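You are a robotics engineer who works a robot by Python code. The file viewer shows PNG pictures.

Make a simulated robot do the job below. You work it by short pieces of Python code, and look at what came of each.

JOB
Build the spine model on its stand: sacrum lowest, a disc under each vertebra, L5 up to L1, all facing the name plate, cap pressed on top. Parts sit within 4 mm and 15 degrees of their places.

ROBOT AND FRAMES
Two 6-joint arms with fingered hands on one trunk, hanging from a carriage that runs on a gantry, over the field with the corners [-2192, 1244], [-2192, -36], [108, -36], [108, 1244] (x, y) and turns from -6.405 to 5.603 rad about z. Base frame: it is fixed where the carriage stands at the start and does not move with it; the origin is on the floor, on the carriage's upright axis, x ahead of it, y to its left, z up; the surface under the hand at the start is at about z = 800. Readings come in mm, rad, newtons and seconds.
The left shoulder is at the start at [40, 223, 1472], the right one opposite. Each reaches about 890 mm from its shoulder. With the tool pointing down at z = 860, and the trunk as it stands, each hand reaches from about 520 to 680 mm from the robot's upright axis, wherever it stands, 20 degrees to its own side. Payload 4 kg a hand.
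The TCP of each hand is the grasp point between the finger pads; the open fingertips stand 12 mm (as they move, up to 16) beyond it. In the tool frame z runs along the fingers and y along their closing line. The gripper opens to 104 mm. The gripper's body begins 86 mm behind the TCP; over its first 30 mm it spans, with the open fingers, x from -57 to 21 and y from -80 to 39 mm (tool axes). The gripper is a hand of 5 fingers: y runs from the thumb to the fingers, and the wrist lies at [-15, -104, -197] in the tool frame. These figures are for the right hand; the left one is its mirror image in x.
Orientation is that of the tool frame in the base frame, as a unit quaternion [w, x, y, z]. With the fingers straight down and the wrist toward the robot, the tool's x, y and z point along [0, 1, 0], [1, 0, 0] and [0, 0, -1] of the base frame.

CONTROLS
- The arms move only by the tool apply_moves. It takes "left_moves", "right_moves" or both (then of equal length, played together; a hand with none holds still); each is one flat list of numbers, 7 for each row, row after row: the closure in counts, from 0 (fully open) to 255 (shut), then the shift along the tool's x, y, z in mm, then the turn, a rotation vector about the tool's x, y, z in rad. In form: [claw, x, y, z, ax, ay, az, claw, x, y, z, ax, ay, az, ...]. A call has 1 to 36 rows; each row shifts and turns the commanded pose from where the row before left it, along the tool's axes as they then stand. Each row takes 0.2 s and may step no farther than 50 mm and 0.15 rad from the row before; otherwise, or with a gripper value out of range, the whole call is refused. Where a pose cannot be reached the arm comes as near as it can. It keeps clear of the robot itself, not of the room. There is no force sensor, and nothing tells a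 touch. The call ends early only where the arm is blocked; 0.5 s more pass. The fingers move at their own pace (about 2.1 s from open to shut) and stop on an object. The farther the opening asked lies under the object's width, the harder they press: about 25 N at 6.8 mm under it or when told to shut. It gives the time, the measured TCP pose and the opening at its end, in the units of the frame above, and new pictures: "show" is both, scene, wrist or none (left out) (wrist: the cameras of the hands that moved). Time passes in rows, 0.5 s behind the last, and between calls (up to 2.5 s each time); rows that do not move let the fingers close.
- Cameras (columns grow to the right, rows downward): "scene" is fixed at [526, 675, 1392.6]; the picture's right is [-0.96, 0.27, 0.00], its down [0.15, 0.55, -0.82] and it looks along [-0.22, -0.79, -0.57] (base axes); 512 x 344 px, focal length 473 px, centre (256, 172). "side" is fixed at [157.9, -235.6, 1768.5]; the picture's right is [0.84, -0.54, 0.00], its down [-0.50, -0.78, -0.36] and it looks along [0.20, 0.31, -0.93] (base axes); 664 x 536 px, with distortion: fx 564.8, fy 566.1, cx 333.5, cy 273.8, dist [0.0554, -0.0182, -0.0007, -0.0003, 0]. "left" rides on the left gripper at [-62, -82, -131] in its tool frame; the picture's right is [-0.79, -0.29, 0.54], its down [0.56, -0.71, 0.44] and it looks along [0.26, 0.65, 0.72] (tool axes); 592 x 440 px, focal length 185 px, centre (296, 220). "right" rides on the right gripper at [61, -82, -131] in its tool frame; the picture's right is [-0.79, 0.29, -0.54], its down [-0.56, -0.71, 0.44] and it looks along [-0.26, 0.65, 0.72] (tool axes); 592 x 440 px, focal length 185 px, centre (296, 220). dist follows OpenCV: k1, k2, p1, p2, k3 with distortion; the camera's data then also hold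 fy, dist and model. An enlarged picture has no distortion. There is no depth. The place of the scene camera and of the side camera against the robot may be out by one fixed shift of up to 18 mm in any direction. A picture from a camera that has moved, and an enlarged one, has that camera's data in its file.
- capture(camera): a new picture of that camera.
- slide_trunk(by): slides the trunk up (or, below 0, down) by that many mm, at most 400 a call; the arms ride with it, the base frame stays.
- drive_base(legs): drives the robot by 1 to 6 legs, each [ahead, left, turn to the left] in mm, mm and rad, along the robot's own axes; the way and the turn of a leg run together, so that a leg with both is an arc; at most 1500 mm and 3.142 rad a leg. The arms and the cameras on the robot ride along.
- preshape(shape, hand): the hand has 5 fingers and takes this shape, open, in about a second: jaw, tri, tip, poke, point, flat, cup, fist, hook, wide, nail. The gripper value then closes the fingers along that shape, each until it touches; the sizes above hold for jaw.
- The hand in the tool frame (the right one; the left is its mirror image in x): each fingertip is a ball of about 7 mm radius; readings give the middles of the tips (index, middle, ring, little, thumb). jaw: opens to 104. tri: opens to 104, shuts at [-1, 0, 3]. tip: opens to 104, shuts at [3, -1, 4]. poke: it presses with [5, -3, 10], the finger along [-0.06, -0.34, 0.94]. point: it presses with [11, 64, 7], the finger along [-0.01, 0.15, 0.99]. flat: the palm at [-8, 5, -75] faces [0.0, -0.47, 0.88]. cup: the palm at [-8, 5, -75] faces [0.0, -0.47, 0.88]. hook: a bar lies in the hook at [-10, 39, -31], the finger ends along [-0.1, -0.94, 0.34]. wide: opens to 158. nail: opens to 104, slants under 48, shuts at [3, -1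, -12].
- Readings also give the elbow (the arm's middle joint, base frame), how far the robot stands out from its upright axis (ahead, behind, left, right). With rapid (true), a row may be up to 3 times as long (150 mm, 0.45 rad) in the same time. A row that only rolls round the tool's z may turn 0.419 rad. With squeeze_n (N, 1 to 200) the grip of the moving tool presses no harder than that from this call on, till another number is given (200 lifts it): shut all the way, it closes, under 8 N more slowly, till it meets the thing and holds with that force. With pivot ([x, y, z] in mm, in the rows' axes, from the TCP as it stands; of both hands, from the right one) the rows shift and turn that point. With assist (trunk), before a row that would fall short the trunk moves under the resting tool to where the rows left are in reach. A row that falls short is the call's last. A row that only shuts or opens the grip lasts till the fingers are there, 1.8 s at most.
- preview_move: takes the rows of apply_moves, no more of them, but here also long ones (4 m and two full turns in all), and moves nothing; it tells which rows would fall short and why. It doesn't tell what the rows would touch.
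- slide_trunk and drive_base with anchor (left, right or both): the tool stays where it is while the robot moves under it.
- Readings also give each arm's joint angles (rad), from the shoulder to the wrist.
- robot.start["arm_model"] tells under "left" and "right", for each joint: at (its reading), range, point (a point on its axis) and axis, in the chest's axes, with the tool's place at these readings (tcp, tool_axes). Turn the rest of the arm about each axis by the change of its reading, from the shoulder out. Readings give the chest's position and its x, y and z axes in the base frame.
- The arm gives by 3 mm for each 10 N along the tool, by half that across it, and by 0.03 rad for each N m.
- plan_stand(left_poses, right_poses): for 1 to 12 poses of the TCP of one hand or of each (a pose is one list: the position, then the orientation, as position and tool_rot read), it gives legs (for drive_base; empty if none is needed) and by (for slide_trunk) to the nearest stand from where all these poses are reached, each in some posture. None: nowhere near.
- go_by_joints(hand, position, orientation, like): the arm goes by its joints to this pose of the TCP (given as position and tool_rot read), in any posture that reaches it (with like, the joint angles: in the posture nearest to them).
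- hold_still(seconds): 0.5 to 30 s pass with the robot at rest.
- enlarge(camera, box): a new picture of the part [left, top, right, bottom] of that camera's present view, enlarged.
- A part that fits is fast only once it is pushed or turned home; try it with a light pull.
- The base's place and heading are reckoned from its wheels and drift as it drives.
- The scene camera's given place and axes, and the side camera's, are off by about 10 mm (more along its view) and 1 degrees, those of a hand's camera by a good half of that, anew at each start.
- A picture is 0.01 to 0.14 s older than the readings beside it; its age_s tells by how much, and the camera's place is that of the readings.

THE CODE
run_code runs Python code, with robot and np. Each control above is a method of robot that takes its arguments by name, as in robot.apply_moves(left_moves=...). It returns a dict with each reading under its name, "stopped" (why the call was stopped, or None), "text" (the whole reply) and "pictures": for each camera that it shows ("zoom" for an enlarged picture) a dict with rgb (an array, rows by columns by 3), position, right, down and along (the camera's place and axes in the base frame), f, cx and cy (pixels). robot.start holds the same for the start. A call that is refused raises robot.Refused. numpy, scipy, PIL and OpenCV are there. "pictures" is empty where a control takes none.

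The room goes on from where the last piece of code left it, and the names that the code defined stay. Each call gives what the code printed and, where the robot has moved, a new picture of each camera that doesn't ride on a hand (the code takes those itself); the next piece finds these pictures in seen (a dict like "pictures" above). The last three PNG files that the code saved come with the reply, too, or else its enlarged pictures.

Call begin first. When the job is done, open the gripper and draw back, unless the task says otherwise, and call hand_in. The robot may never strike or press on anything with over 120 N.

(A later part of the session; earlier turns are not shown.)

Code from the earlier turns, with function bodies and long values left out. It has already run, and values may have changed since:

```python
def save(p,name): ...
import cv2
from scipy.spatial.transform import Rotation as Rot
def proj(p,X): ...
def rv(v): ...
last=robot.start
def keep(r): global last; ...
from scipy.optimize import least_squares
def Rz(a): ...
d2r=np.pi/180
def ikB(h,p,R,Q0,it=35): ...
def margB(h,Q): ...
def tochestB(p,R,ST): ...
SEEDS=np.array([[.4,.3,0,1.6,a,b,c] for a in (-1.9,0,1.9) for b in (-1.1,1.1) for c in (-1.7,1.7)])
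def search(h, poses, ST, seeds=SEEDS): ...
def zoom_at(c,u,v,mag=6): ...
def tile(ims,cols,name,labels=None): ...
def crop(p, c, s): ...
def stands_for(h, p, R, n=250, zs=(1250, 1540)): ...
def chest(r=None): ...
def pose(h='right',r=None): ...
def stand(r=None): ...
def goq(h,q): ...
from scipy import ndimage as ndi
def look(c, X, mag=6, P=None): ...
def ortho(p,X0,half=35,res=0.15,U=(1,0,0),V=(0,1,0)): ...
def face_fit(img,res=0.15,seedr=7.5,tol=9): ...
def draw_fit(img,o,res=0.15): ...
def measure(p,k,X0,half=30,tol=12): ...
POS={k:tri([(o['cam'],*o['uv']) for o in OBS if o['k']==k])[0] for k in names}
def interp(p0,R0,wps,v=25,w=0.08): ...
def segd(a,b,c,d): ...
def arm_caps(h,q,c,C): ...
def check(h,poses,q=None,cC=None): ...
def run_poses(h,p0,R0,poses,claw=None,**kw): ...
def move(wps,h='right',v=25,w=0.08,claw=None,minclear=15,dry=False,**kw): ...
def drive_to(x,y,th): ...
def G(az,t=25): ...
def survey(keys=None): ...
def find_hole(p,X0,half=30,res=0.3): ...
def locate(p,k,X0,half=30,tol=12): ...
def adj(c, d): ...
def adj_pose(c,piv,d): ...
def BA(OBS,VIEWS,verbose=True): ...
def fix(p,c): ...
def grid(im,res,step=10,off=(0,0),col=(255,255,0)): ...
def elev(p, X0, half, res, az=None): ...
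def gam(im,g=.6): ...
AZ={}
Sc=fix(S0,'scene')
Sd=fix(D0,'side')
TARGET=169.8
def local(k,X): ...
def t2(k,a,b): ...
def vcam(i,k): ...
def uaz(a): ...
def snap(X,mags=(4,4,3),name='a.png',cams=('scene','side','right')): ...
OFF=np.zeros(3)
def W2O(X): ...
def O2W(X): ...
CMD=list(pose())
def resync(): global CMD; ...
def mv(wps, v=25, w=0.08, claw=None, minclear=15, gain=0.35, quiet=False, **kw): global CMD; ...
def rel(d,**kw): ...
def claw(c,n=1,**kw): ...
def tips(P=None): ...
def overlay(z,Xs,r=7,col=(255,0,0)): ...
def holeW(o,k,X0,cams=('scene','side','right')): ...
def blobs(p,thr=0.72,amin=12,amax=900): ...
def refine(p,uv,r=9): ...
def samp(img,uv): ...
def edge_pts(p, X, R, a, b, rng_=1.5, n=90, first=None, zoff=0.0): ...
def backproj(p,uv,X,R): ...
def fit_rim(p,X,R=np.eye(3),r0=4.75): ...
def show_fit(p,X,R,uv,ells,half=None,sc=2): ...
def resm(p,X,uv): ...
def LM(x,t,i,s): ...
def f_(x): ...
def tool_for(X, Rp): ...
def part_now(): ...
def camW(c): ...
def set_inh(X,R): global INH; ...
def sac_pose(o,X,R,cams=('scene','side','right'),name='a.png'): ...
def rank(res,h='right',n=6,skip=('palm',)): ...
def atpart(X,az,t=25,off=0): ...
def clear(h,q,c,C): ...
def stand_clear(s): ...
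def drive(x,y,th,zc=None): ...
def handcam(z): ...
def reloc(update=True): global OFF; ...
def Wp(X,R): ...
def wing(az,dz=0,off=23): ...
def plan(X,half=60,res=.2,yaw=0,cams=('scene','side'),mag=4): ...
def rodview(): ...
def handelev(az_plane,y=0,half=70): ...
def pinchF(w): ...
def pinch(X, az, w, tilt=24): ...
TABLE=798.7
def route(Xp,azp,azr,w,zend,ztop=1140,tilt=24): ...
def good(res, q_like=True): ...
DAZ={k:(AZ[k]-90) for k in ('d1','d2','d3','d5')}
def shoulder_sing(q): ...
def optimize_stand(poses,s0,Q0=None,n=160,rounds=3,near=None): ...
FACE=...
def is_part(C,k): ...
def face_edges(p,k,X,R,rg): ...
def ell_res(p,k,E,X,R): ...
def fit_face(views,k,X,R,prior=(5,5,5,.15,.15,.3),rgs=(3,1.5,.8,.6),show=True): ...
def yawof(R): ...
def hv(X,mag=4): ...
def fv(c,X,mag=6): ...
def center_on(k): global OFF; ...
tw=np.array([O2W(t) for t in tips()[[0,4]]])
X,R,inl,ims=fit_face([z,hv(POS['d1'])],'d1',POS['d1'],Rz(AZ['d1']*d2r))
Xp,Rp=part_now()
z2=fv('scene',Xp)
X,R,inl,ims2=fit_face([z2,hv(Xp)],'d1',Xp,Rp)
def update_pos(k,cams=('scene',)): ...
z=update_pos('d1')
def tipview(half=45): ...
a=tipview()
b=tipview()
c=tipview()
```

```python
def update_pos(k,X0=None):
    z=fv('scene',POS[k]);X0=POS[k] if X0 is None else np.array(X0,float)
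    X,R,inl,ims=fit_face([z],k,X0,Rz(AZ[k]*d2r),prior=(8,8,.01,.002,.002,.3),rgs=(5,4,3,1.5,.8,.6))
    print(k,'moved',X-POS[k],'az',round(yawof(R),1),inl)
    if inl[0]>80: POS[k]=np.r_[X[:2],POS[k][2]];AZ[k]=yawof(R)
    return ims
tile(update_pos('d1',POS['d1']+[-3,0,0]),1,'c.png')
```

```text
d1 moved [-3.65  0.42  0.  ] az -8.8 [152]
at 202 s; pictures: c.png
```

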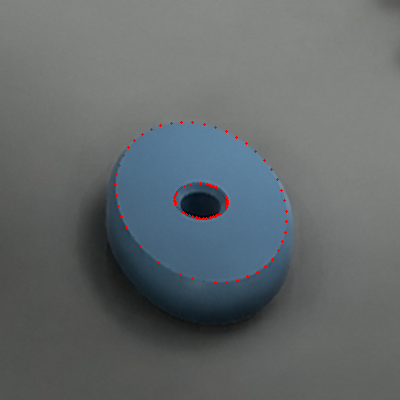

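```python
keep(robot.preshape(shape='tip',hand='right'));claw(155)
DAZ['d1']=AZ['d1']-90
mv([Wp(*pinch([*POS['d1'][:2],825],DAZ['d1'],32))],v=12,minclear=5)
mv([Wp(*pinch([*POS['d1'][:2],TABLE+17],DAZ['d1'],32))],v=4,minclear=5)
center_on('d1');ims=[];lb=[]
for h_ in (15,13.5,12.5,11.5):
    mv([Wp(*pinch([*POS['d1'][:2],TABLE+h_],DAZ['d1'],32))],v=2,minclear=5,gain=0)
    z=fv('scene',POS['d1']);q=crop(z,(256,185),(260,130));ims.append(cv2.resize(gam(q['rgb'],.6),None,fx=3.5,fy=3.5,interpolation=cv2.INTER_CUBIC));lb.append(h_)
    X,R,inl,_=fit_face([hv(POS['d1'])],'d1',POS['d1'],Rz(AZ['d1']*d2r),prior=(5,5,.01,.002,.002,.1));print(h_,X-POS['d1'],last['right_fingertips'][0],last['right_fingertips'][4])
tile(ims,2,'a.png',lb)
```

```text
open 40.2 [[7.7, 27.6, 4.4], [-10.0, -4.4, -46.5], [-26.2, -7.3, -55.3], [-42.1, -9.6, -61.8], [0.8, -29.2, 2.4]]
at [270.2  42.4 825.5] err [-0.9 -0.2 -1. ] rot [ 0.  3. -2.] open 40.2 mg 0.81 cz 1426.5
at [271.9  43.1 817.1] err [ 0.8  0.5 -0.1] rot [-0.  1. -3.] open 40.2 mg 0.8 cz 1426.5
d1 free z [1.47 0.76 1.97] fixed z [2.39 0.58 0.  ] yaw 0.3 [119]
at [273.6  43.7 816.1] err [0.1 0.5 0.9] rot [ 0.  3. -2.] open 40.2 mg 0.8 cz 1426.5
15 [-0.85 -1.28 -0.  ] [7.7, 27.6, 4.4] [0.8, -29.2, 2.4]
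at [272.9  42.4 812.9] err [-0.6 -0.8 -0.8] rot [ 0.  3. -2.] open 40.2 mg 0.8 cz 1426.5
13.5 [ 0.38 -0.68  0.  ] [7.7, 27.6, 4.4] [0.8, -29.2, 2.4]
at [272.9  41.5 813.3] err [-0.6 -1.7  0.6] rot [ 0.  3. -2.] open 40.2 mg 0.8 cz 1426.5
12.5 [-0.36  1.53  0.  ] [7.7, 27.6, 4.4] [0.8, -29.2, 2.4]
at [273.2  41.4 813.5] err [-0.3 -1.8  1.8] rot [ 0.  3. -2.] open 40.2 mg 0.8 cz 1426.5
11.5 [-1.22  1.76  0.  ] [7.7, 27.6, 4.4] [0.8, -29.2, 2.4]
at 209 s; pictures: scene, side, a.png
```

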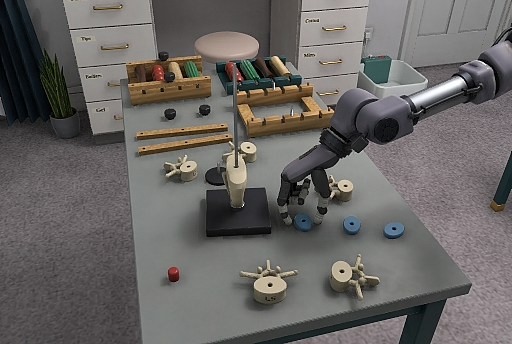

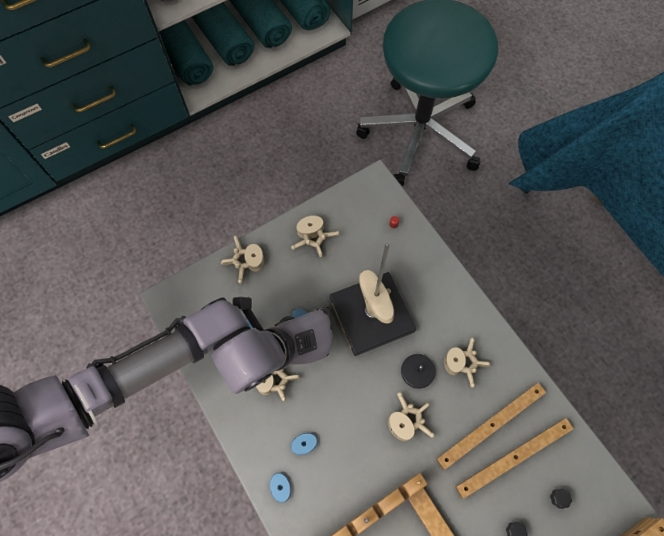

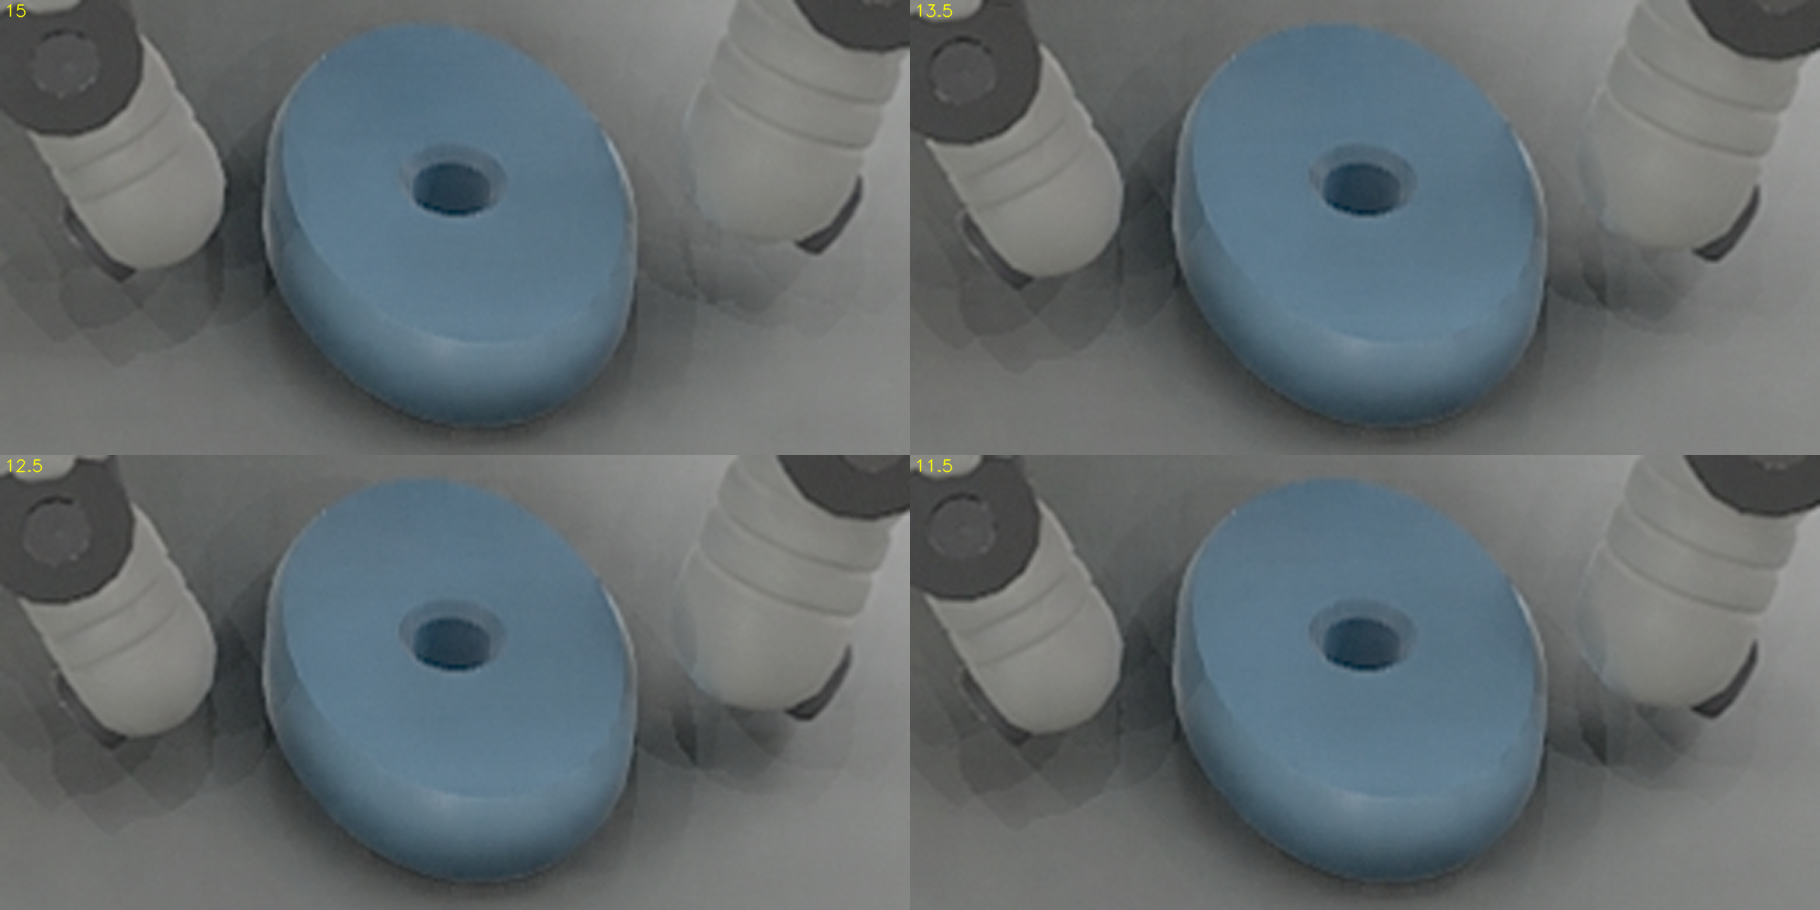

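```python
def handcam(z): return camW(z)   # the readings follow the true pose better than the commanded one
for d in ([0,0,0],[0,0,.05],[0,0,-.05],[0,0,.3],[0,0,-.3],[0,0,0]):
    rel(d,gain=0,minclear=5)
ims=[];lb=[]
for h_ in (11,10,9,8,7):
    mv([Wp(*pinch([*POS['d1'][:2],TABLE+h_],DAZ['d1'],32))],v=2,minclear=5,gain=0)
    z=fv('scene',POS['d1']);q=crop(z,(256,185),(260,130));ims.append(cv2.resize(gam(q['rgb'],.6),None,fx=3,fy=3,interpolation=cv2.INTER_CUBIC));lb.append(h_)
    print(h_,last['right_fingertips'][0],last['right_fingertips'][4],tips(pose())[[0,4],2]-TABLE)
mv([Wp(*pinch([*POS['d1'][:2],TABLE+13],DAZ['d1'],32))],v=3,minclear=5,gain=0)
tile(ims,2,'a.png',lb)
```

```text
at [273.1  41.3 813.4] err [-0.4 -1.9  1.7] rot [ 0.  3. -2.] open 40.2 mg 0.8 cz 1426.5
at [273.   41.4 813.4] err [-0.5 -1.8  1.7] rot [ 0.  3. -2.] open 40.2 mg 0.8 cz 1426.5
at [273.   41.4 813.3] err [-0.5 -1.8  1.6] rot [ 0.  3. -2.] open 40.2 mg 0.8 cz 1426.5
at [273.   41.4 813.3] err [-0.5 -1.8  1.3] rot [ 0.  3. -2.] open 40.2 mg 0.8 cz 1426.5
at [273.2  42.3 811.3] err [-0.3 -0.9 -0.4] rot [ 0.  3. -2.] open 40.2 mg 0.8 cz 1426.5
at [273.3  42.3 811.3] err [-0.2 -0.9 -0.4] rot [ 0.  3. -2.] open 40.2 mg 0.8 cz 1426.5
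at [274.1  42.9 812.6] err [ 0.6 -0.3  1.4] rot [ 0.  3. -2.] open 40.2 mg 0.8 cz 1426.5
11 [7.7, 27.6, 4.4] [0.8, -29.2, 2.4] [11.62 13.48]
at [274.2  42.9 811.1] err [ 0.7 -0.3  0.9] rot [ 0.  3. -2.] open 40.8 mg 0.8 cz 1426.5
10 [7.7, 27.6, 4.4] [0.8, -29.2, 2.4] [10.12 11.98]
at [274.   42.4 811.3] err [ 0.5 -0.8  2.1] rot [ 0.  3. -2.] open 40.6 mg 0.79 cz 1426.6
9 [7.7, 26.0, 4.1] [0.3, -28.9, 2.7] [10.67 11.69]
at [274.4  42.8 811.4] err [ 0.9 -0.4  3.2] rot [ 0.  4. -5.] open 40.6 mg 0.79 cz 1426.6
8 [7.7, 26.0, 4.1] [0.1, -29.3, 2.6] [10.76 11.84]
at [275.9  42.2 811.1] err [ 2.4 -1.   3.9] rot [ 2.  5. -2.] open 41.3 mg 0.79 cz 1426.5
7 [7.7, 26.0, 4.1] [0.1, -29.3, 2.6] [10.44 11.57]
at [272.5  43.3 814.6] err [-1.   0.1  1.4] rot [-2.  4. -2.] open 37.9 mg 0.79 cz 1426.4
at 215 s; pictures: scene, side, a.png
```

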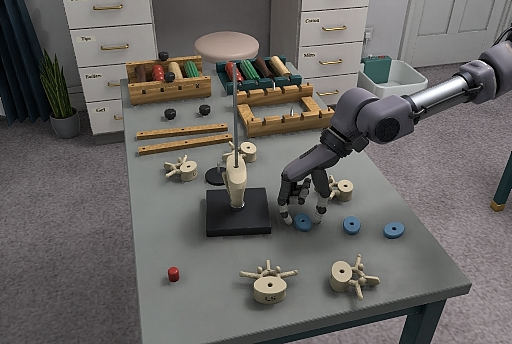

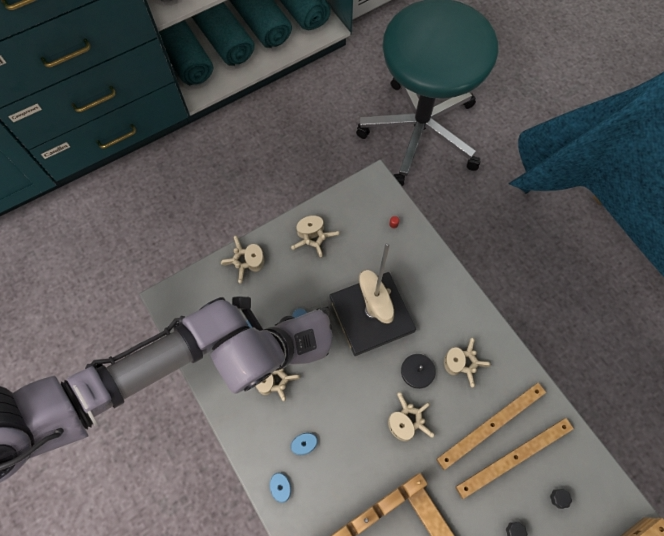

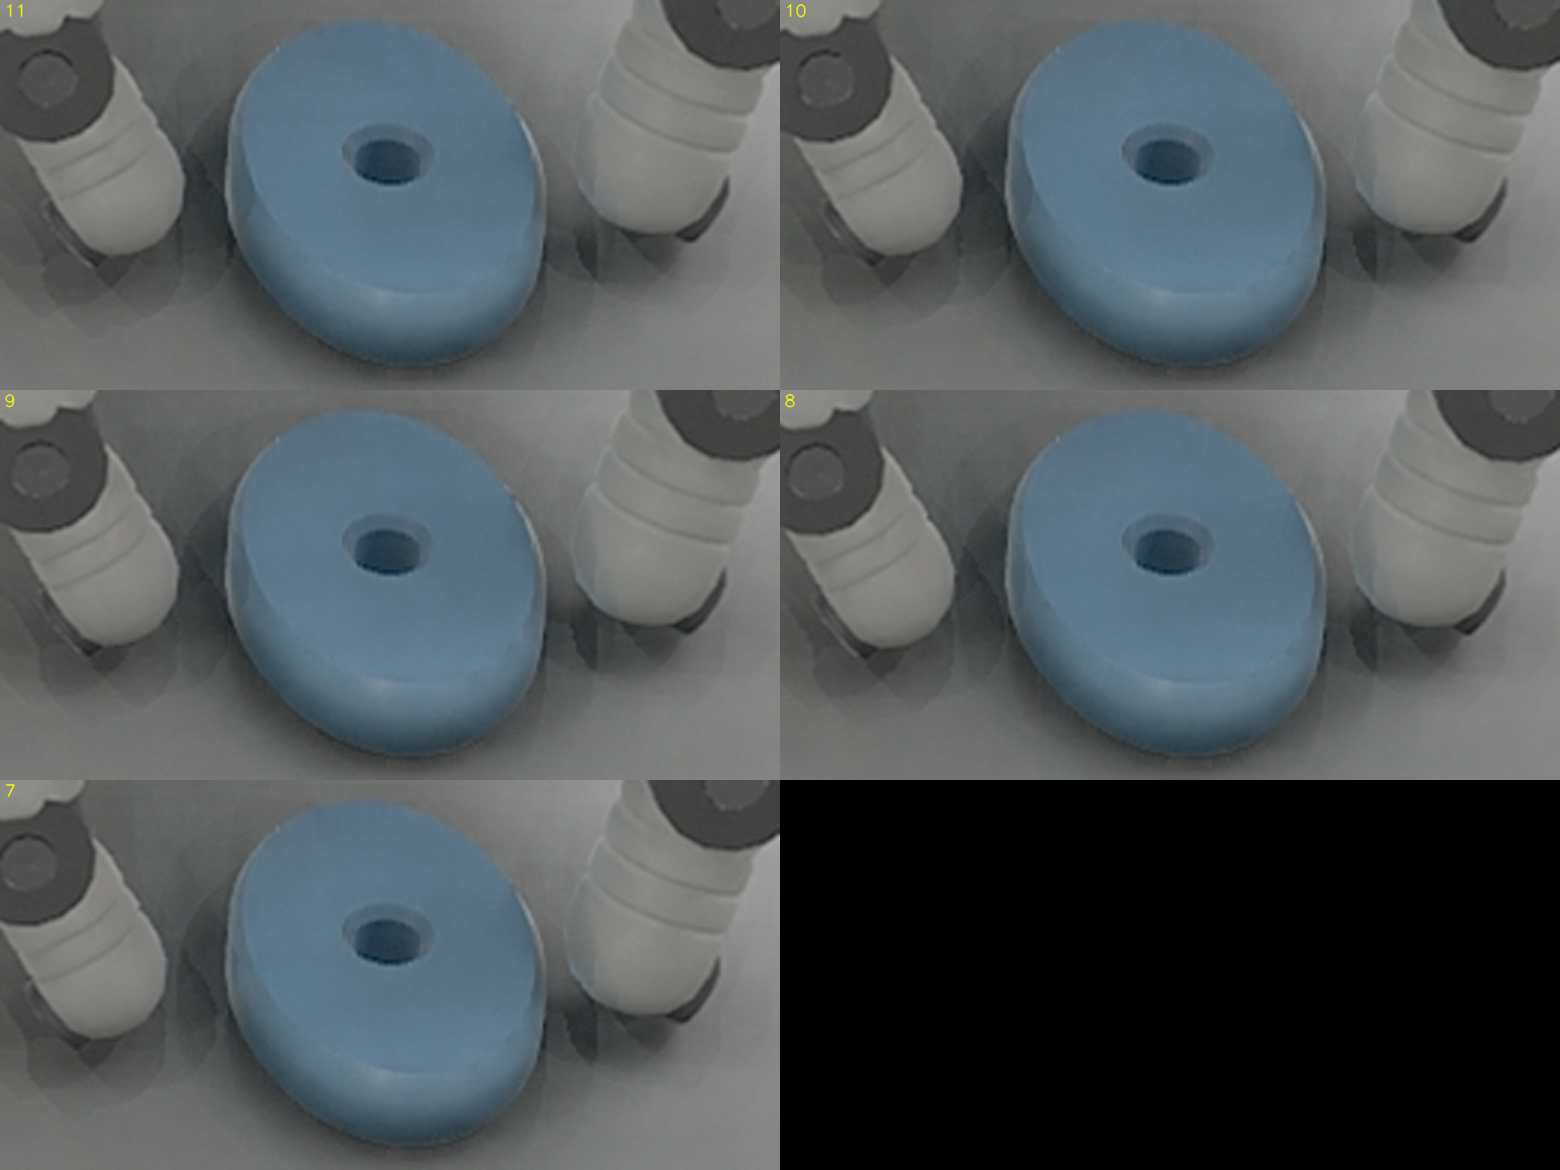

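```python
def settle(wp,tol=(.8,.5),n=6):
    # repeat small corrections until the reading is near the wanted pose
    for i in range(n):
        e=pose()[0]-wp[0]
        if np.hypot(*e[:2])<tol[0] and abs(e[2])<tol[1]: break
        if np.linalg.norm(CMD[0]-wp[0])<.6: mv([(wp[0]+[0,0,.8],wp[1]),wp],v=3,minclear=0,gain=.3,quiet=True)
        else: mv([wp],v=3,minclear=0,gain=.3,quiet=True)
    print('settled',i,(pose()[0]-wp[0]).round(1))
claw(163)
ims=center_on('d1')
settle(Wp(*pinch([*POS['d1'][:2],TABLE+11.4],DAZ['d1'],32)))
claw(255,2,squeeze_n=7.5)
def held(k,Xp,Rp,cams=('scene','right'),prior=(5,5,5,.25,.25,.3),rgs=(3,2.2,1.5,.8,.6)):
    vs=[hv(Xp) if c=='right' else fv(c,Xp) for c in cams]
    X,R,inl,ims=fit_multi(vs,cams,k,Xp,Rp,prior,rgs)
    print(k,'d',X-Xp,'lean',R[:2,2]/d2r,'yaw',round(yawof(R),1),inl);return X,R,ims,vs
def fit_multi(views,cams,k,X,R,prior,rgs):
    # like fit_face, with a free small shift of the hand camera
    X0,R0=np.array(X,float),R;x=np.zeros(9);pr=np.r_[prior,1.,1.,1.]
    sh=lambda c,x: x[6:] if c=='right' else np.zeros(3)
    for rg in rgs:
        R=rv(x[3:6])@R0;Es=[face_edges(p,k,X0+x[:3]+sh(c,x),R,rg) for p,c in zip(views,cams)]
        def f(x): return np.r_[np.concatenate([ell_res(p,k,E,X0+x[:3]+sh(c,x),rv(x[3:6])@R0) for p,c,E in zip(views,cams,Es) if len(E)]),x/pr*.3]
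        s=least_squares(f,x,loss='cauchy',f_scale=max(.15,rg*.25),x_scale=[1,1,1,.05,.05,.05,1,1,1]);x=s.x
    X,R=X0+x[:3],rv(x[3:6])@R0;inl=[int((np.abs(ell_res(p,k,E,X+sh(c,x),R))<.25).sum()) if len(E) else 0 for p,c,E in zip(views,cams,Es)]
    ims=[show_fit(p,X+sh(c,x),R,None,[(FACE[k][0]/2,FACE[k][1]/2,0),(4.7,4.7,0)],half=36) for p,c in zip(views,cams)]
    return X,R,inl+[x[6:].round(1)],ims
X,R,ims,vs=held('d1',POS['d1'],Rz(AZ['d1']*d2r));set_inh(X,R)
rel([0,0,6],v=3,minclear=5);rel([0,0,30],v=12,minclear=5)
X,R,ims2,vs2=held('d1',*part_now());print(last['right_fingertips'])
tile(ims+ims2,4,'a.png')
```

```text
open 37.6 [[8.0, 24.9, 4.0], [-10.0, -4.4, -46.5], [-26.2, -7.3, -55.3], [-42.4, -9.6, -60.8], [0.2, -26.8, 2.8]]
d1 free z [-1.35 -1.81  1.57] fixed z [-0.62 -1.93  0.  ] yaw 0.5 [108]
settled 5 [-0.7 -0.1  0.4]
open 29.0 [[6.2, 17.5, 4.1], [-10.4, -4.4, -53.8], [-25.9, -7.4, -61.7], [-41.8, -10.3, -67.1], [-0.6, -23.6, 2.0]]
d1 d [ 0.01 -0.73  0.04] lean [ 0.51 -0.08] yaw -6.7 [121, 107, array([-0.2,  2. , -0.6])]
at [273.4  40.4 817.9] err [ 0.7 -0.8  0.2] rot [1. 2. 4.] open 23.1 mg 0.8 cz 1426.5
at [273.8  41.6 846.4] err [ 0.9  0.7 -1.4] rot [1. 1. 2.] open 21.3 mg 0.82 cz 1426.5
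d1 d [3.43 0.67 0.22] lean [  5.67 -11.08] yaw -8.0 [37, 31, array([-0.2,  1.9,  0. ])]
[[7.4, 13.3, 3.4], [-9.3, -2.6, -58.3], [-26.9, -4.7, -64.9], [-42.7, -6.6, -71.1], [-0.8, -16.8, 1.3]]
at 222 s; pictures: scene, side, a.png
```

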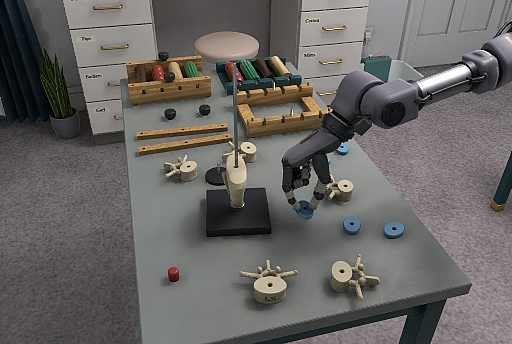

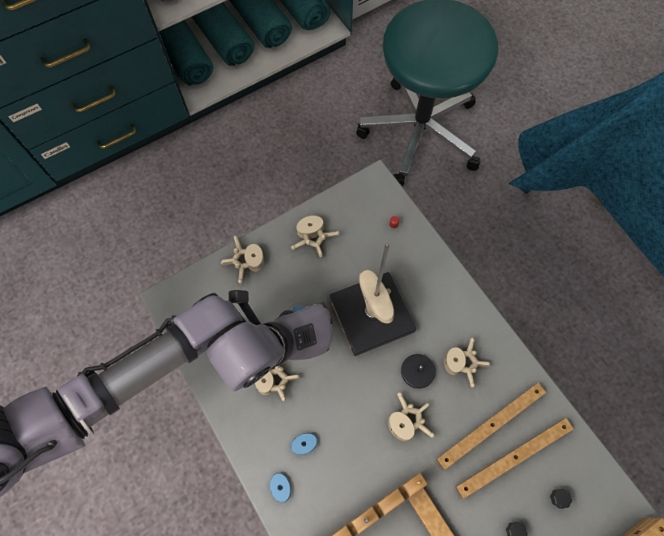

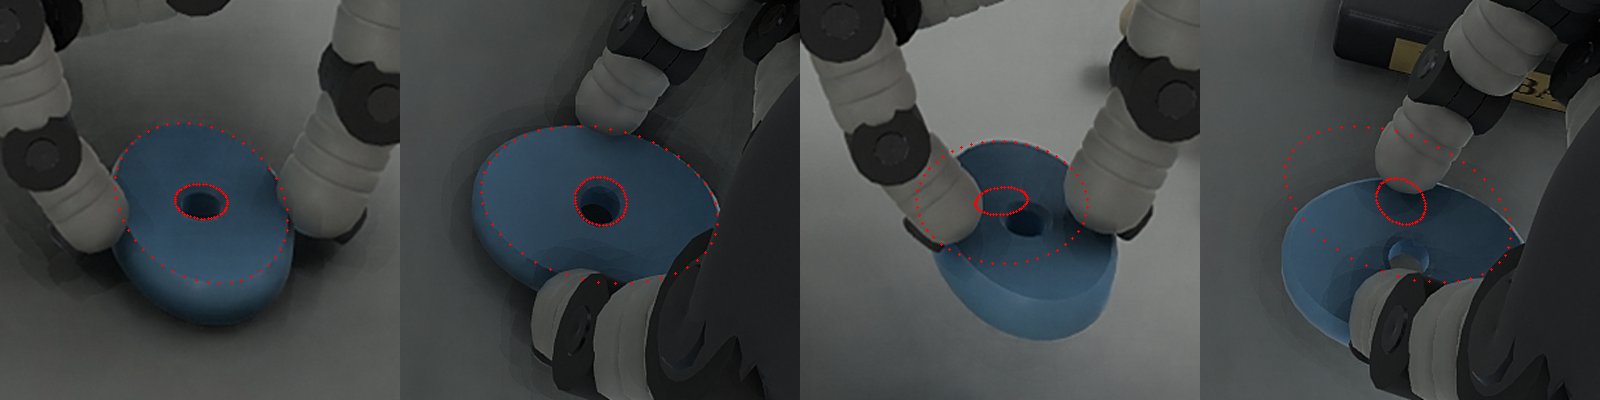

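```python
mv([Wp(*pinch([*POS['d1'][:2],TABLE+22],DAZ['d1'],32))],v=10,minclear=5)
mv([Wp(*pinch([*POS['d1'][:2],TABLE+15],DAZ['d1'],32))],v=3,minclear=5)
claw(185);claw(155)
mv([Wp(*pinch([*POS['d1'][:2],TABLE+80],DAZ['d1'],32))],v=15,minclear=5)
ims=update_pos('d1');tile(ims,1,'a.png')
```

```text
at [272.1  41.6 821.6] err [-0.8  0.3 -0.6] rot [-1. -8. -3.] open 21.3 mg 0.81 cz 1426.5
at [274.4  40.4 818.6] err [ 1.5 -0.9  3.4] rot [-1. -5. -1.] open 21.7 mg 0.8 cz 1426.6
open 28.5 [[6.6, 20.8, 3.8], [-9.7, -3.8, -46.9], [-25.5, -6.7, -55.0], [-41.9, -10.1, -61.9], [0.2, -26.0, 3.5]]
open 40.0 [[7.7, 26.5, 4.1], [-9.7, -3.8, -46.9], [-25.5, -6.7, -55.0], [-41.9, -10.1, -61.9], [0.3, -29.5, 2.9]]
at [273.3  42.  876.3] err [ 0.4  0.7 -3.9] rot [-4.  3. -2.] open 40.5 mg 0.82 cz 1426.5
d1 moved [-5.7  -0.29  0.  ] az -7.4 [151]
at 227 s; pictures: scene, side, a.png
```

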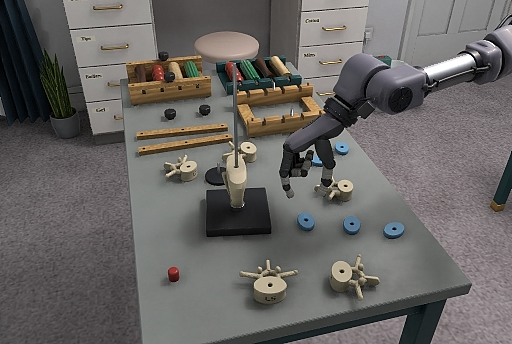

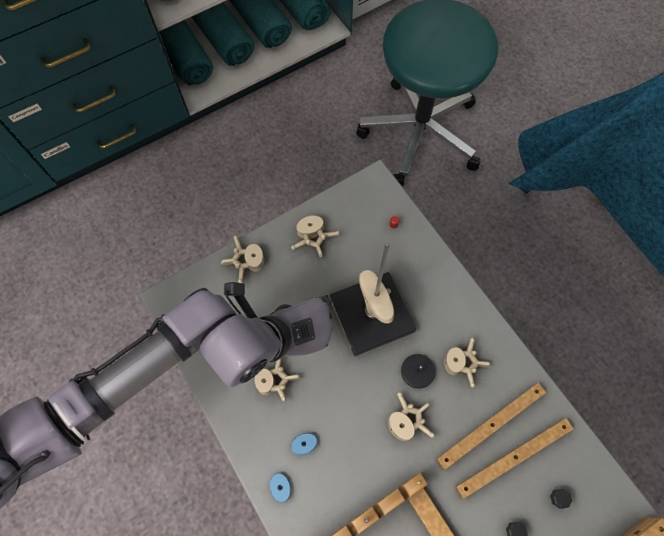

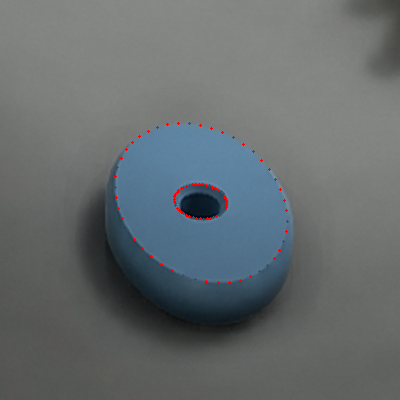

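```python
def mv(wps,v=25,w=0.08,claw=None,minclear=12,gain=0.3,quiet=False,**kw):
    global CMD
    p0,R0=CMD;ps=interp(p0,R0,wps,v,w);ck=check('right',ps)
    if not ck['ok'] or min(ck['clear'].values())<minclear:
        print('check',ck);raise RuntimeError('path not ok')
    try: r=run_poses('right',p0,R0,ps,claw,**kw)
    except RuntimeError:
        resync();raise
    p,R=pose();pt,Rt=np.array(wps[-1][0],float),wps[-1][1];e=Rot.from_matrix(R@Rt.T).as_rotvec()
    CMD=[pt+gain*(p-pt),rv(gain*e)@Rt]
    if not quiet: print('at',p,'err',(p-pt).round(1),'rot',(e*1000).round(0),'open',r['right_opening'],'mg',ck['margin'])
    return r
def nailp(X,az):
    # upright nail pinch, middle of the tips (when shut on a disc) at X
    R=G(az,0)@Rz(9*d2r);return np.array(X,float)-R@[4.3,-1,-12.8],R
print(pinchF(32)[1],Rz(9*d2r).T)
PED='L1';PAZ=AZ['L1']-90
def disc_route(k,az):
    P=POS[k][:2];L=POS[PED][:2]
    a=[nailp([*P,z],az) for z in (807,900)]+[nailp([*(P+(L-P)*s),900],az+(PAZ-az)*s) for s in (.33,.66,1)]+[nailp([*L,832],PAZ)]
    b=[pinch([*L,z],PAZ,32) for z in (830,900)]
    return a,b
DAZ['d1']=AZ['d1']-90
a,b=disc_route('d1',DAZ['d1']);B1=optimize_stand(a+b,stand())
a2,b2,c2=route([*POS['L1'][:2],830],PAZ,TARGET-270,32,922);B2=optimize_stand(a2+b2+c2,stand());B3=optimize_stand(a+a2+b2+c2,stand())
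```

```text
[[ 0.99  0.17 -0.  ]
 [-0.17  0.99 -0.02]
 [ 0.    0.02  1.  ]] [[ 0.99  0.16  0.  ]
 [-0.16  0.99  0.  ]
 [ 0.    0.    1.  ]]
stand [-124.38  499.33   -0.24 1449.67] score 0.56 margin 0.56 clear 39 sv 0.31 [ 0.1   0.16  1.16  0.18 -0.62 -0.03] [-0.34  0.67  1.69  0.76 -0.62  0.5 ]
stand [-210.02  322.84   -0.18 1484.69] score 0.39 margin 0.39 clear 45 sv 0.27 [-0.15  0.09  1.42  0.25 -0.56  0.44] [ 0.54  0.04  0.86  0.4  -0.76  0.11]
stand [-257.28  412.83   -0.04 1415.75] score 0.40 margin 0.40 clear 28 sv 0.22 [ 0.22  0.1   1.09 -0.08 -0.68  0.3 ] [ 0.64  0.33  0.85  0.62 -0.88  0.09]
at 227 s; pictures: none, as the robot has not moved
```

```python
def eval_stand(poses,s):
    res=good(search('right',poses,np.array([s],float),SEEDS[[0,1,4,5,8,9]]))
    for m_,s,P in res[:1]:
        c=np.array([s[0],s[1],s[3]]);C=Rz(s[2]);cl=min(min(v for k,v in clear('right',q,c,C).items() if k in('upper','fore','wrist')) for q in P)
        return round(m_,2),round(cl),round(min(shoulder_sing(q) for q in P),2)
SD=[-225,365,-.12,1460];print(eval_stand(a+a2+b2+c2,SD))
resync()
mv([Wp(*pinch([250,60,1030],-105,32))],v=25)
drive(*SD)
keep(robot.preshape(shape='nail',hand='right'));claw(150)
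reloc()
mv([Wp(*nailp([*POS['d1'][:2],900],DAZ['d1']))],v=25)
reloc()
mv([Wp(*nailp([*POS['d1'][:2],825],DAZ['d1']))],v=15,minclear=0)
z=fv('scene',POS['d1']+[0,0,10]);h=hv(POS['d1'])
tile([z['rgb'],h['rgb']],2,'a.png')
```

```text
(np.float64(0.34), 26, np.float64(0.26))
at [ 247.5   55.9 1033.5] err [-2.1 -0.   2. ] rot [ 7. -4.  1.] open 40.5 mg 0.49
stand [-227.4   365.2    -0.13 1458.6 ] clear 56 tcp [ 184.  -107.5 1066.5]
open 42.1 [[8.8, 27.8, -12.6], [-9.8, -4.0, -48.3], [-25.5, -6.7, -55.0], [-41.9, -10.1, -61.9], [0.7, -30.0, -12.6]]
reloc ['L5', 'L4', 'L3', 'L1', 'd1', 'd2', 'd5'] OFF [-0.1   4.15] -0.03 rms 0.25
at [268.1  45.6 886.6] err [ 1.4  0.6 -0.6] rot [0. 3. 2.] open 41.4 mg 0.33
reloc ['L3', 'L1', 'd1', 'd2', 'd4'] OFF [-0.86  2.03] -0.08 rms 0.35
at [266.8  44.2 811. ] err [ 0.8  1.3 -1.2] rot [2. 4. 3.] open 41.4 mg 0.33
at 240 s; pictures: scene, side, a.png
```

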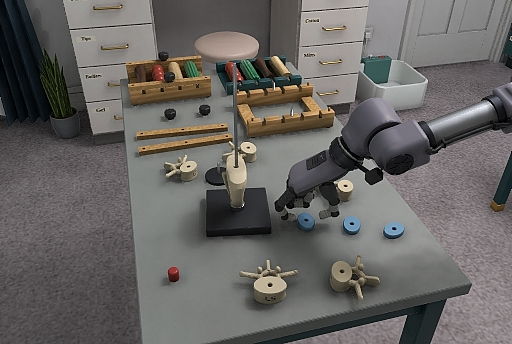

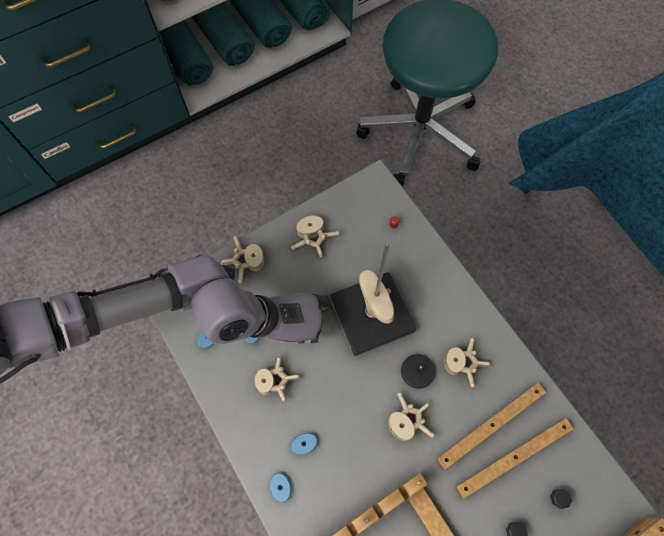

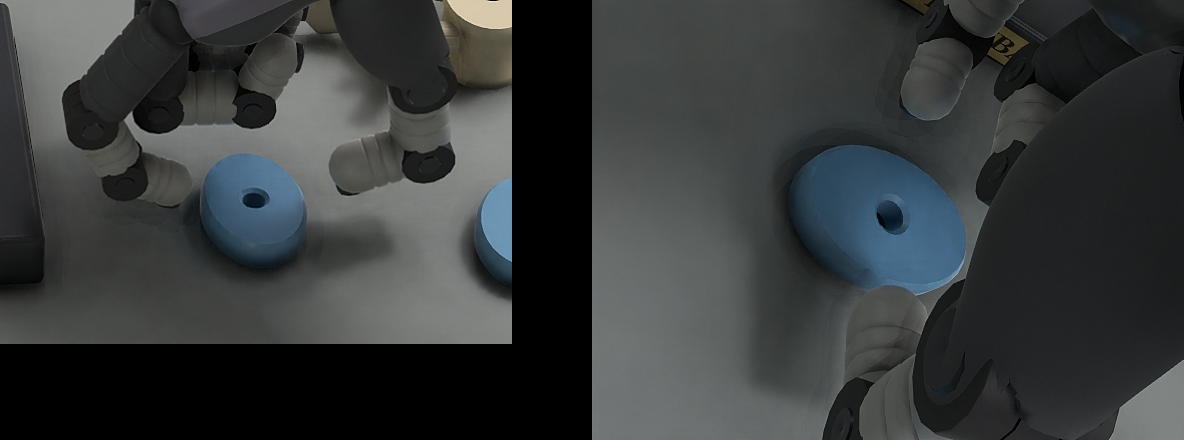

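```python
def center_on(k):
    global OFF
    z=hv(POS[k]);X1,R1,inl1,ims=fit_face([z],k,POS[k],Rz(AZ[k]*d2r),prior=(5,5,.01,.002,.002,.1))
    print(k,'seen at',X1-POS[k],'yaw',round(yawof(R1)-AZ[k],1),inl1)
    if inl1[0]>40: OFF[:2]+=.8*(X1-POS[k])[:2]
    return ims
ims=center_on('d1')
mv([Wp(*nailp([*POS['d1'][:2],TABLE+15],DAZ['d1']))],v=5,minclear=0)
ims+=center_on('d1')
for h_ in (11.5,10,8.5):
    mv([Wp(*nailp([*POS['d1'][:2],TABLE+h_],DAZ['d1']))],v=2,minclear=0,gain=0)
    z=fv('scene',POS['d1']);ims.append(gam(z['rgb']))
tile(ims[2:],3,'a.png')
```

```text
d1 seen at [ 2.23 -1.52  0.  ] yaw -0.6 [143]
at [267.9  41.9 799.5] err [ 0.1  0.2 -1.4] rot [-2. -4. -1.] open 41.4 mg 0.35
d1 seen at [-0.73  1.02 -0.  ] yaw 1.1 [136]
at [267.6  42.4 797.3] err [ 0.4 -0.1 -0.1] rot [-3. -2. -1.] open 41.4 mg 0.35
at [266.8  41.6 796.1] err [-0.4 -0.9  0.2] rot [-2. -4. -1.] open 41.4 mg 0.35
at [266.8  41.9 795.9] err [-0.4 -0.6  1.5] rot [-2. -7. -1.] open 41.9 mg 0.35
at 242 s; pictures: scene, side, a.png
```

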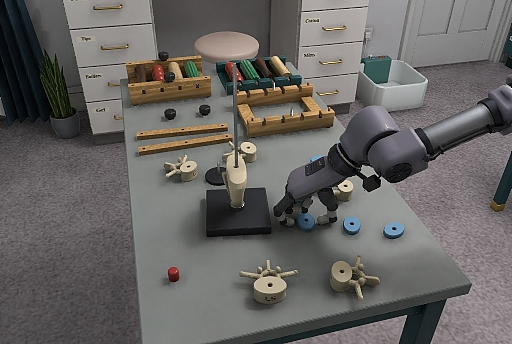

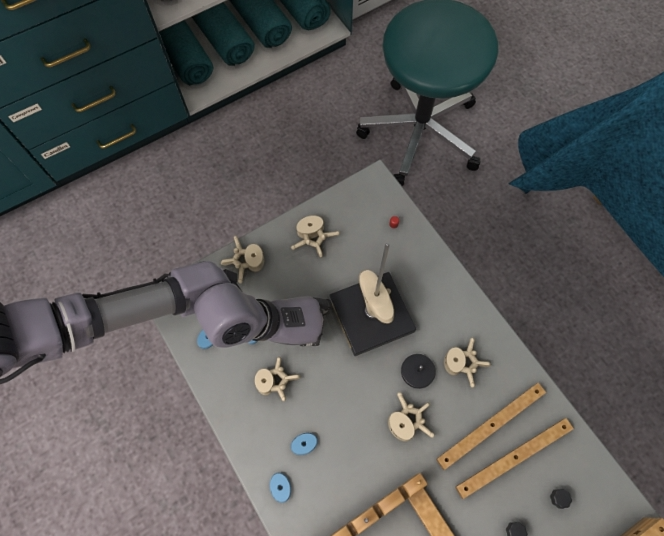

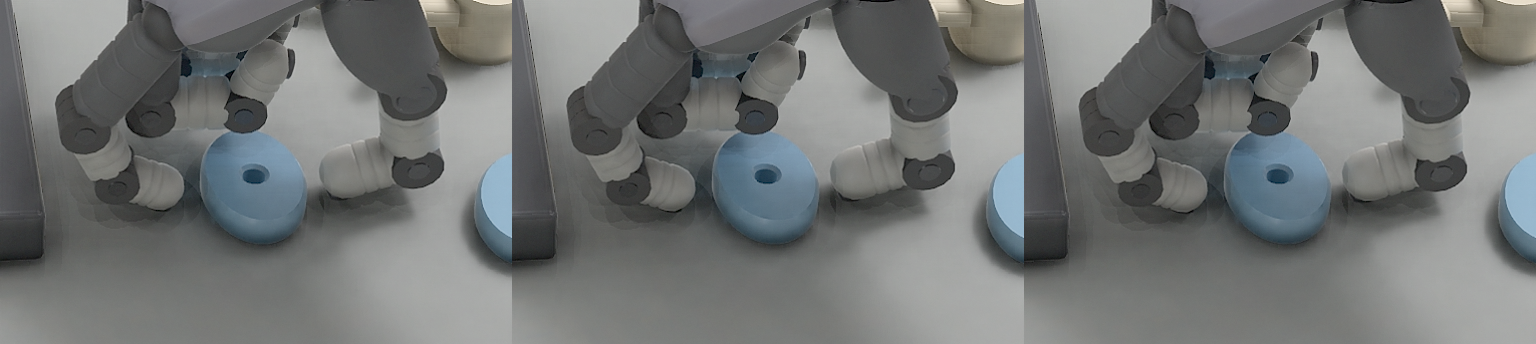

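```python
mv([Wp(*nailp([*POS['d1'][:2],TABLE+9.5],DAZ['d1']))],v=2,minclear=0,gain=0)
claw(255,2,squeeze_n=5)
X,R,ims,vs=held('d1',POS['d1'],Rz(AZ['d1']*d2r));set_inh(X,R)
rel([0,0,32],v=8,minclear=0,gain=0)
X,R,ims2,vs2=held('d1',*part_now());print(last['right_fingertips'])
tile(ims+ims2,4,'a.png')
```

```text
at [266.6  41.9 795.9] err [-0.6 -0.6  0.5] rot [-2. -7. -1.] open 42.0 mg 0.35
open 29.8 [[8.3, 20.8, -11.6], [-9.4, -4.2, -50.1], [-25.5, -6.6, -56.8], [-42.6, -10.4, -64.2], [0.8, -24.2, -13.4]]
d1 d [-0.81  0.16  0.27] lean [ 0.68 -0.44] yaw -5.8 [128, 119, array([ 0.2,  0. , -0.1])]
at [267.4  42.3 827.6] err [ 0.2 -0.2  0.2] rot [-1. -6. -1.] open 28.2 mg 0.34
d1 d [-0.08 -0.73 -0.44] lean [ 0.25 -0.03] yaw -5.1 [140, 119, array([-0.5, -0.5,  1.4])]
[[8.0, 19.3, -12.4], [-9.1, -2.4, -56.7], [-27.1, -4.5, -64.6], [-41.9, -7.4, -70.0], [-0.3, -22.7, -12.7]]
at 245 s; pictures: scene, side, a.png
```

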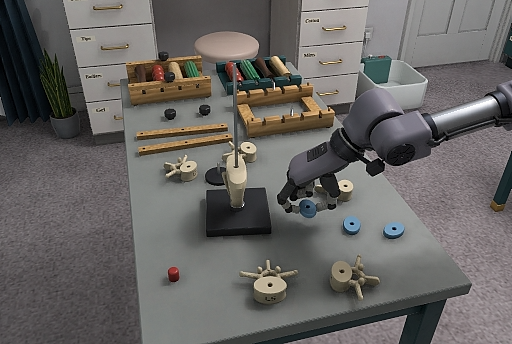

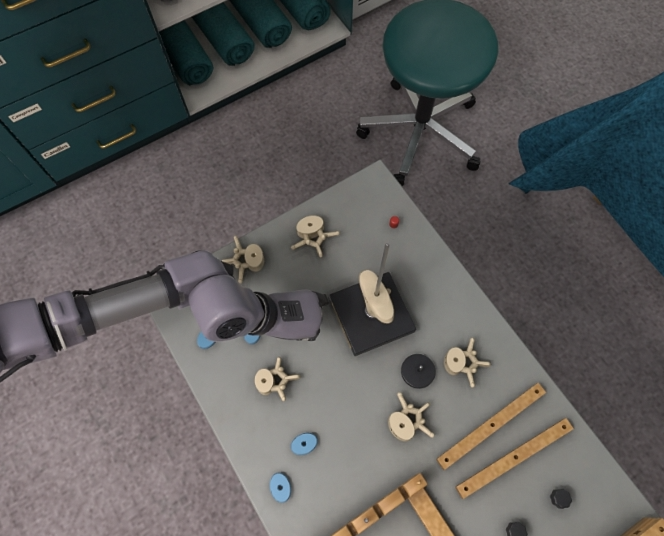

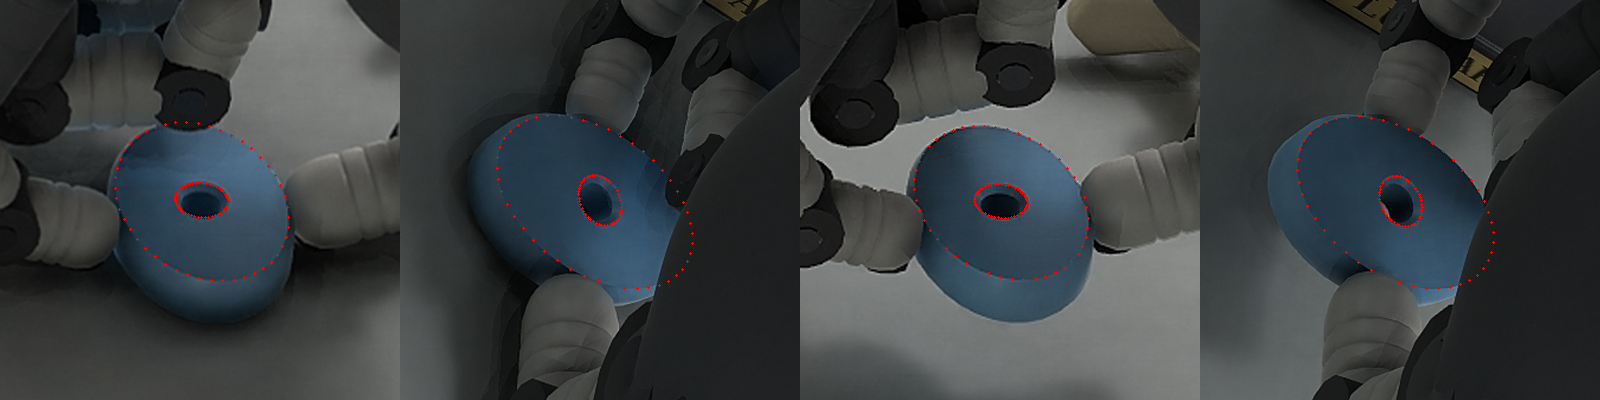

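```python
set_inh(X,R)
PED='d2';PAZ=AZ['d2']-90
a2,b2,c2=route([*POS[PED][:2],814],PAZ,TARGET-270,32,922)
print(eval_stand(a2,stand()),eval_stand(a2+b2+c2,stand()))
B2=optimize_stand(a2+b2+c2,[-150,450,-.15,1480])
def up(k,dz): return POS[k]+[0,0,dz]
wps=[tool_for(up('d1',60),Rz(AZ['d1']*d2r)),tool_for(up(PED,50),Rz(AZ[PED]*d2r)),tool_for(up(PED,16),Rz(AZ[PED]*d2r))]
mv(wps,v=15,minclear=0)
X,R,ims,vs=held('d1',*part_now());print(X-POS[PED])
tile(ims,2,'a.png')
```

```text
(np.float64(0.34), 42, np.float64(0.36)) (np.float64(0.34), 42, np.float64(0.27))
stand [-249.65  379.54    0.   1464.46] score 0.38 margin 0.38 clear 34 sv 0.24 [-0.15  0.09  1.37 -0.04 -0.51  0.87] [ 0.54  0.31  0.85  0.62 -0.78  0.12]
at [185.7  74.7 811.3] err [-0.9  0.4 -0.3] rot [ 3. -2. -3.] open 28.2 mg 0.2
d1 d [-0.03  1.19  0.61] lean [ 0.19 -0.54] yaw -27.3 [134, 113, array([ 0.1, -0.1, -0.1])]
[-0.31  1.29 16.53]
at 248 s; pictures: scene, side, a.png
```

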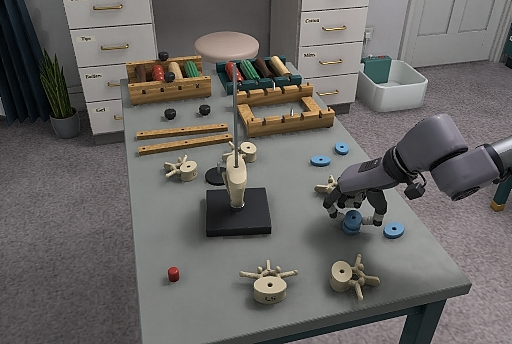

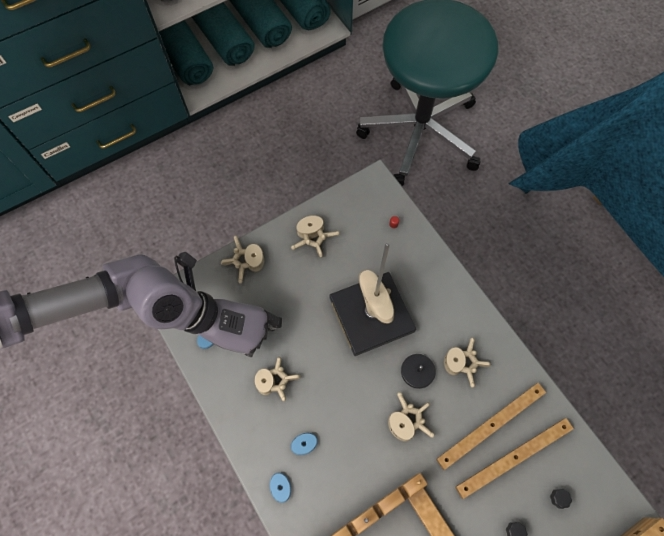

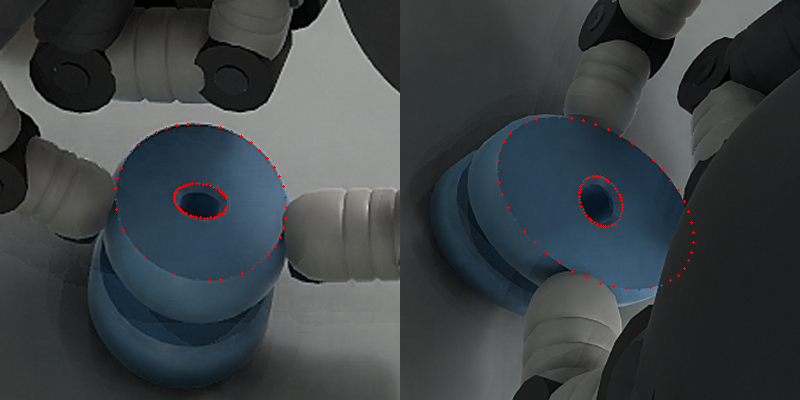

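```python
def blend_inh(X,R,a=.7):
    Xp,Rp=part_now();set_inh(Xp+a*(X-Xp),rv(a*Rot.from_matrix(R@Rp.T).as_rotvec())@Rp)
blend_inh(X,R)
mv([tool_for(up(PED,9.7),Rz(AZ[PED]*d2r))],v=2.5,minclear=0,gain=0)
claw(165);claw(150)
rel([0,0,55],v=12,minclear=0)
POS['d1']=up(PED,10);AZ['d1']=AZ[PED]
keep(robot.preshape(shape='tip',hand='right'));claw(152)
ims=update_pos('d1')
def tip_approach(k,az,w,depth):
    mv([Wp(*pinch(up(k,30),az,w))],v=15,minclear=0)
    mv([Wp(*pinch(up(k,12),az,w))],v=8,minclear=0)
    ims=center_on(k)
    mv([Wp(*pinch(up(k,-depth),az,w))],v=5,minclear=0)
    ims+=center_on(k)
    settle(Wp(*pinch(up(k,-depth),az,w)),tol=(.9,.6),n=4)
    return ims
ims+=tip_approach('d1',AZ['d1']-90,32,3.5)
z=fv('scene',POS['d1'])
tile(ims+[gam(z['rgb'],.8)],4,'a.png')
```

```text
at [188.5  73.5 806.1] err [1.8 0.1 1.2] rot [-1.  2. -2.] open 28.2 mg 0.23
open 36.5 [[7.8, 23.3, -12.7], [-10.4, -3.9, -47.6], [-25.9, -7.2, -55.8], [-42.4, -8.8, -62.4], [0.7, -26.6, -13.0]]
open 40.8 [[7.9, 27.1, -12.8], [-10.0, -2.6, -47.3], [-26.1, -6.5, -54.8], [-41.4, -8.7, -62.6], [0.2, -29.9, -12.2]]
at [187.5  73.4 855.1] err [ 0.8 -0.  -4.8] rot [ 2.  1. -2.] open 41.2 mg 0.19
open 41.8 [[7.9, 27.0, 2.7], [-9.4, -4.3, -46.9], [-25.6, -7.0, -56.2], [-42.3, -9.7, -61.0], [-0.1, -29.6, 3.4]]
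d1 moved [ 0.28 -0.5   0.  ] az -30.3 [148]
at [185.3  71.9 847.6] err [ 0.4 -1.5 -2.6] rot [-6. -3. -3.] open 41.8 mg 0.22
at [184.6  72.2 832.4] err [-0.3 -1.2  0.2] rot [ 3. -4. -1.] open 41.8 mg 0.35
d1 seen at [ 1.59  0.46 -0.  ] yaw -0.3 [114]
at [186.7  72.8 815.3] err [ 0.6 -0.9 -1.4] rot [ 1.  0. -3.] open 41.8 mg 0.35
d1 seen at [0.77 0.89 0.  ] yaw 0.5 [104]
settled 3 [-0.2  1.   0.4]
at 262 s; pictures: scene, side
```

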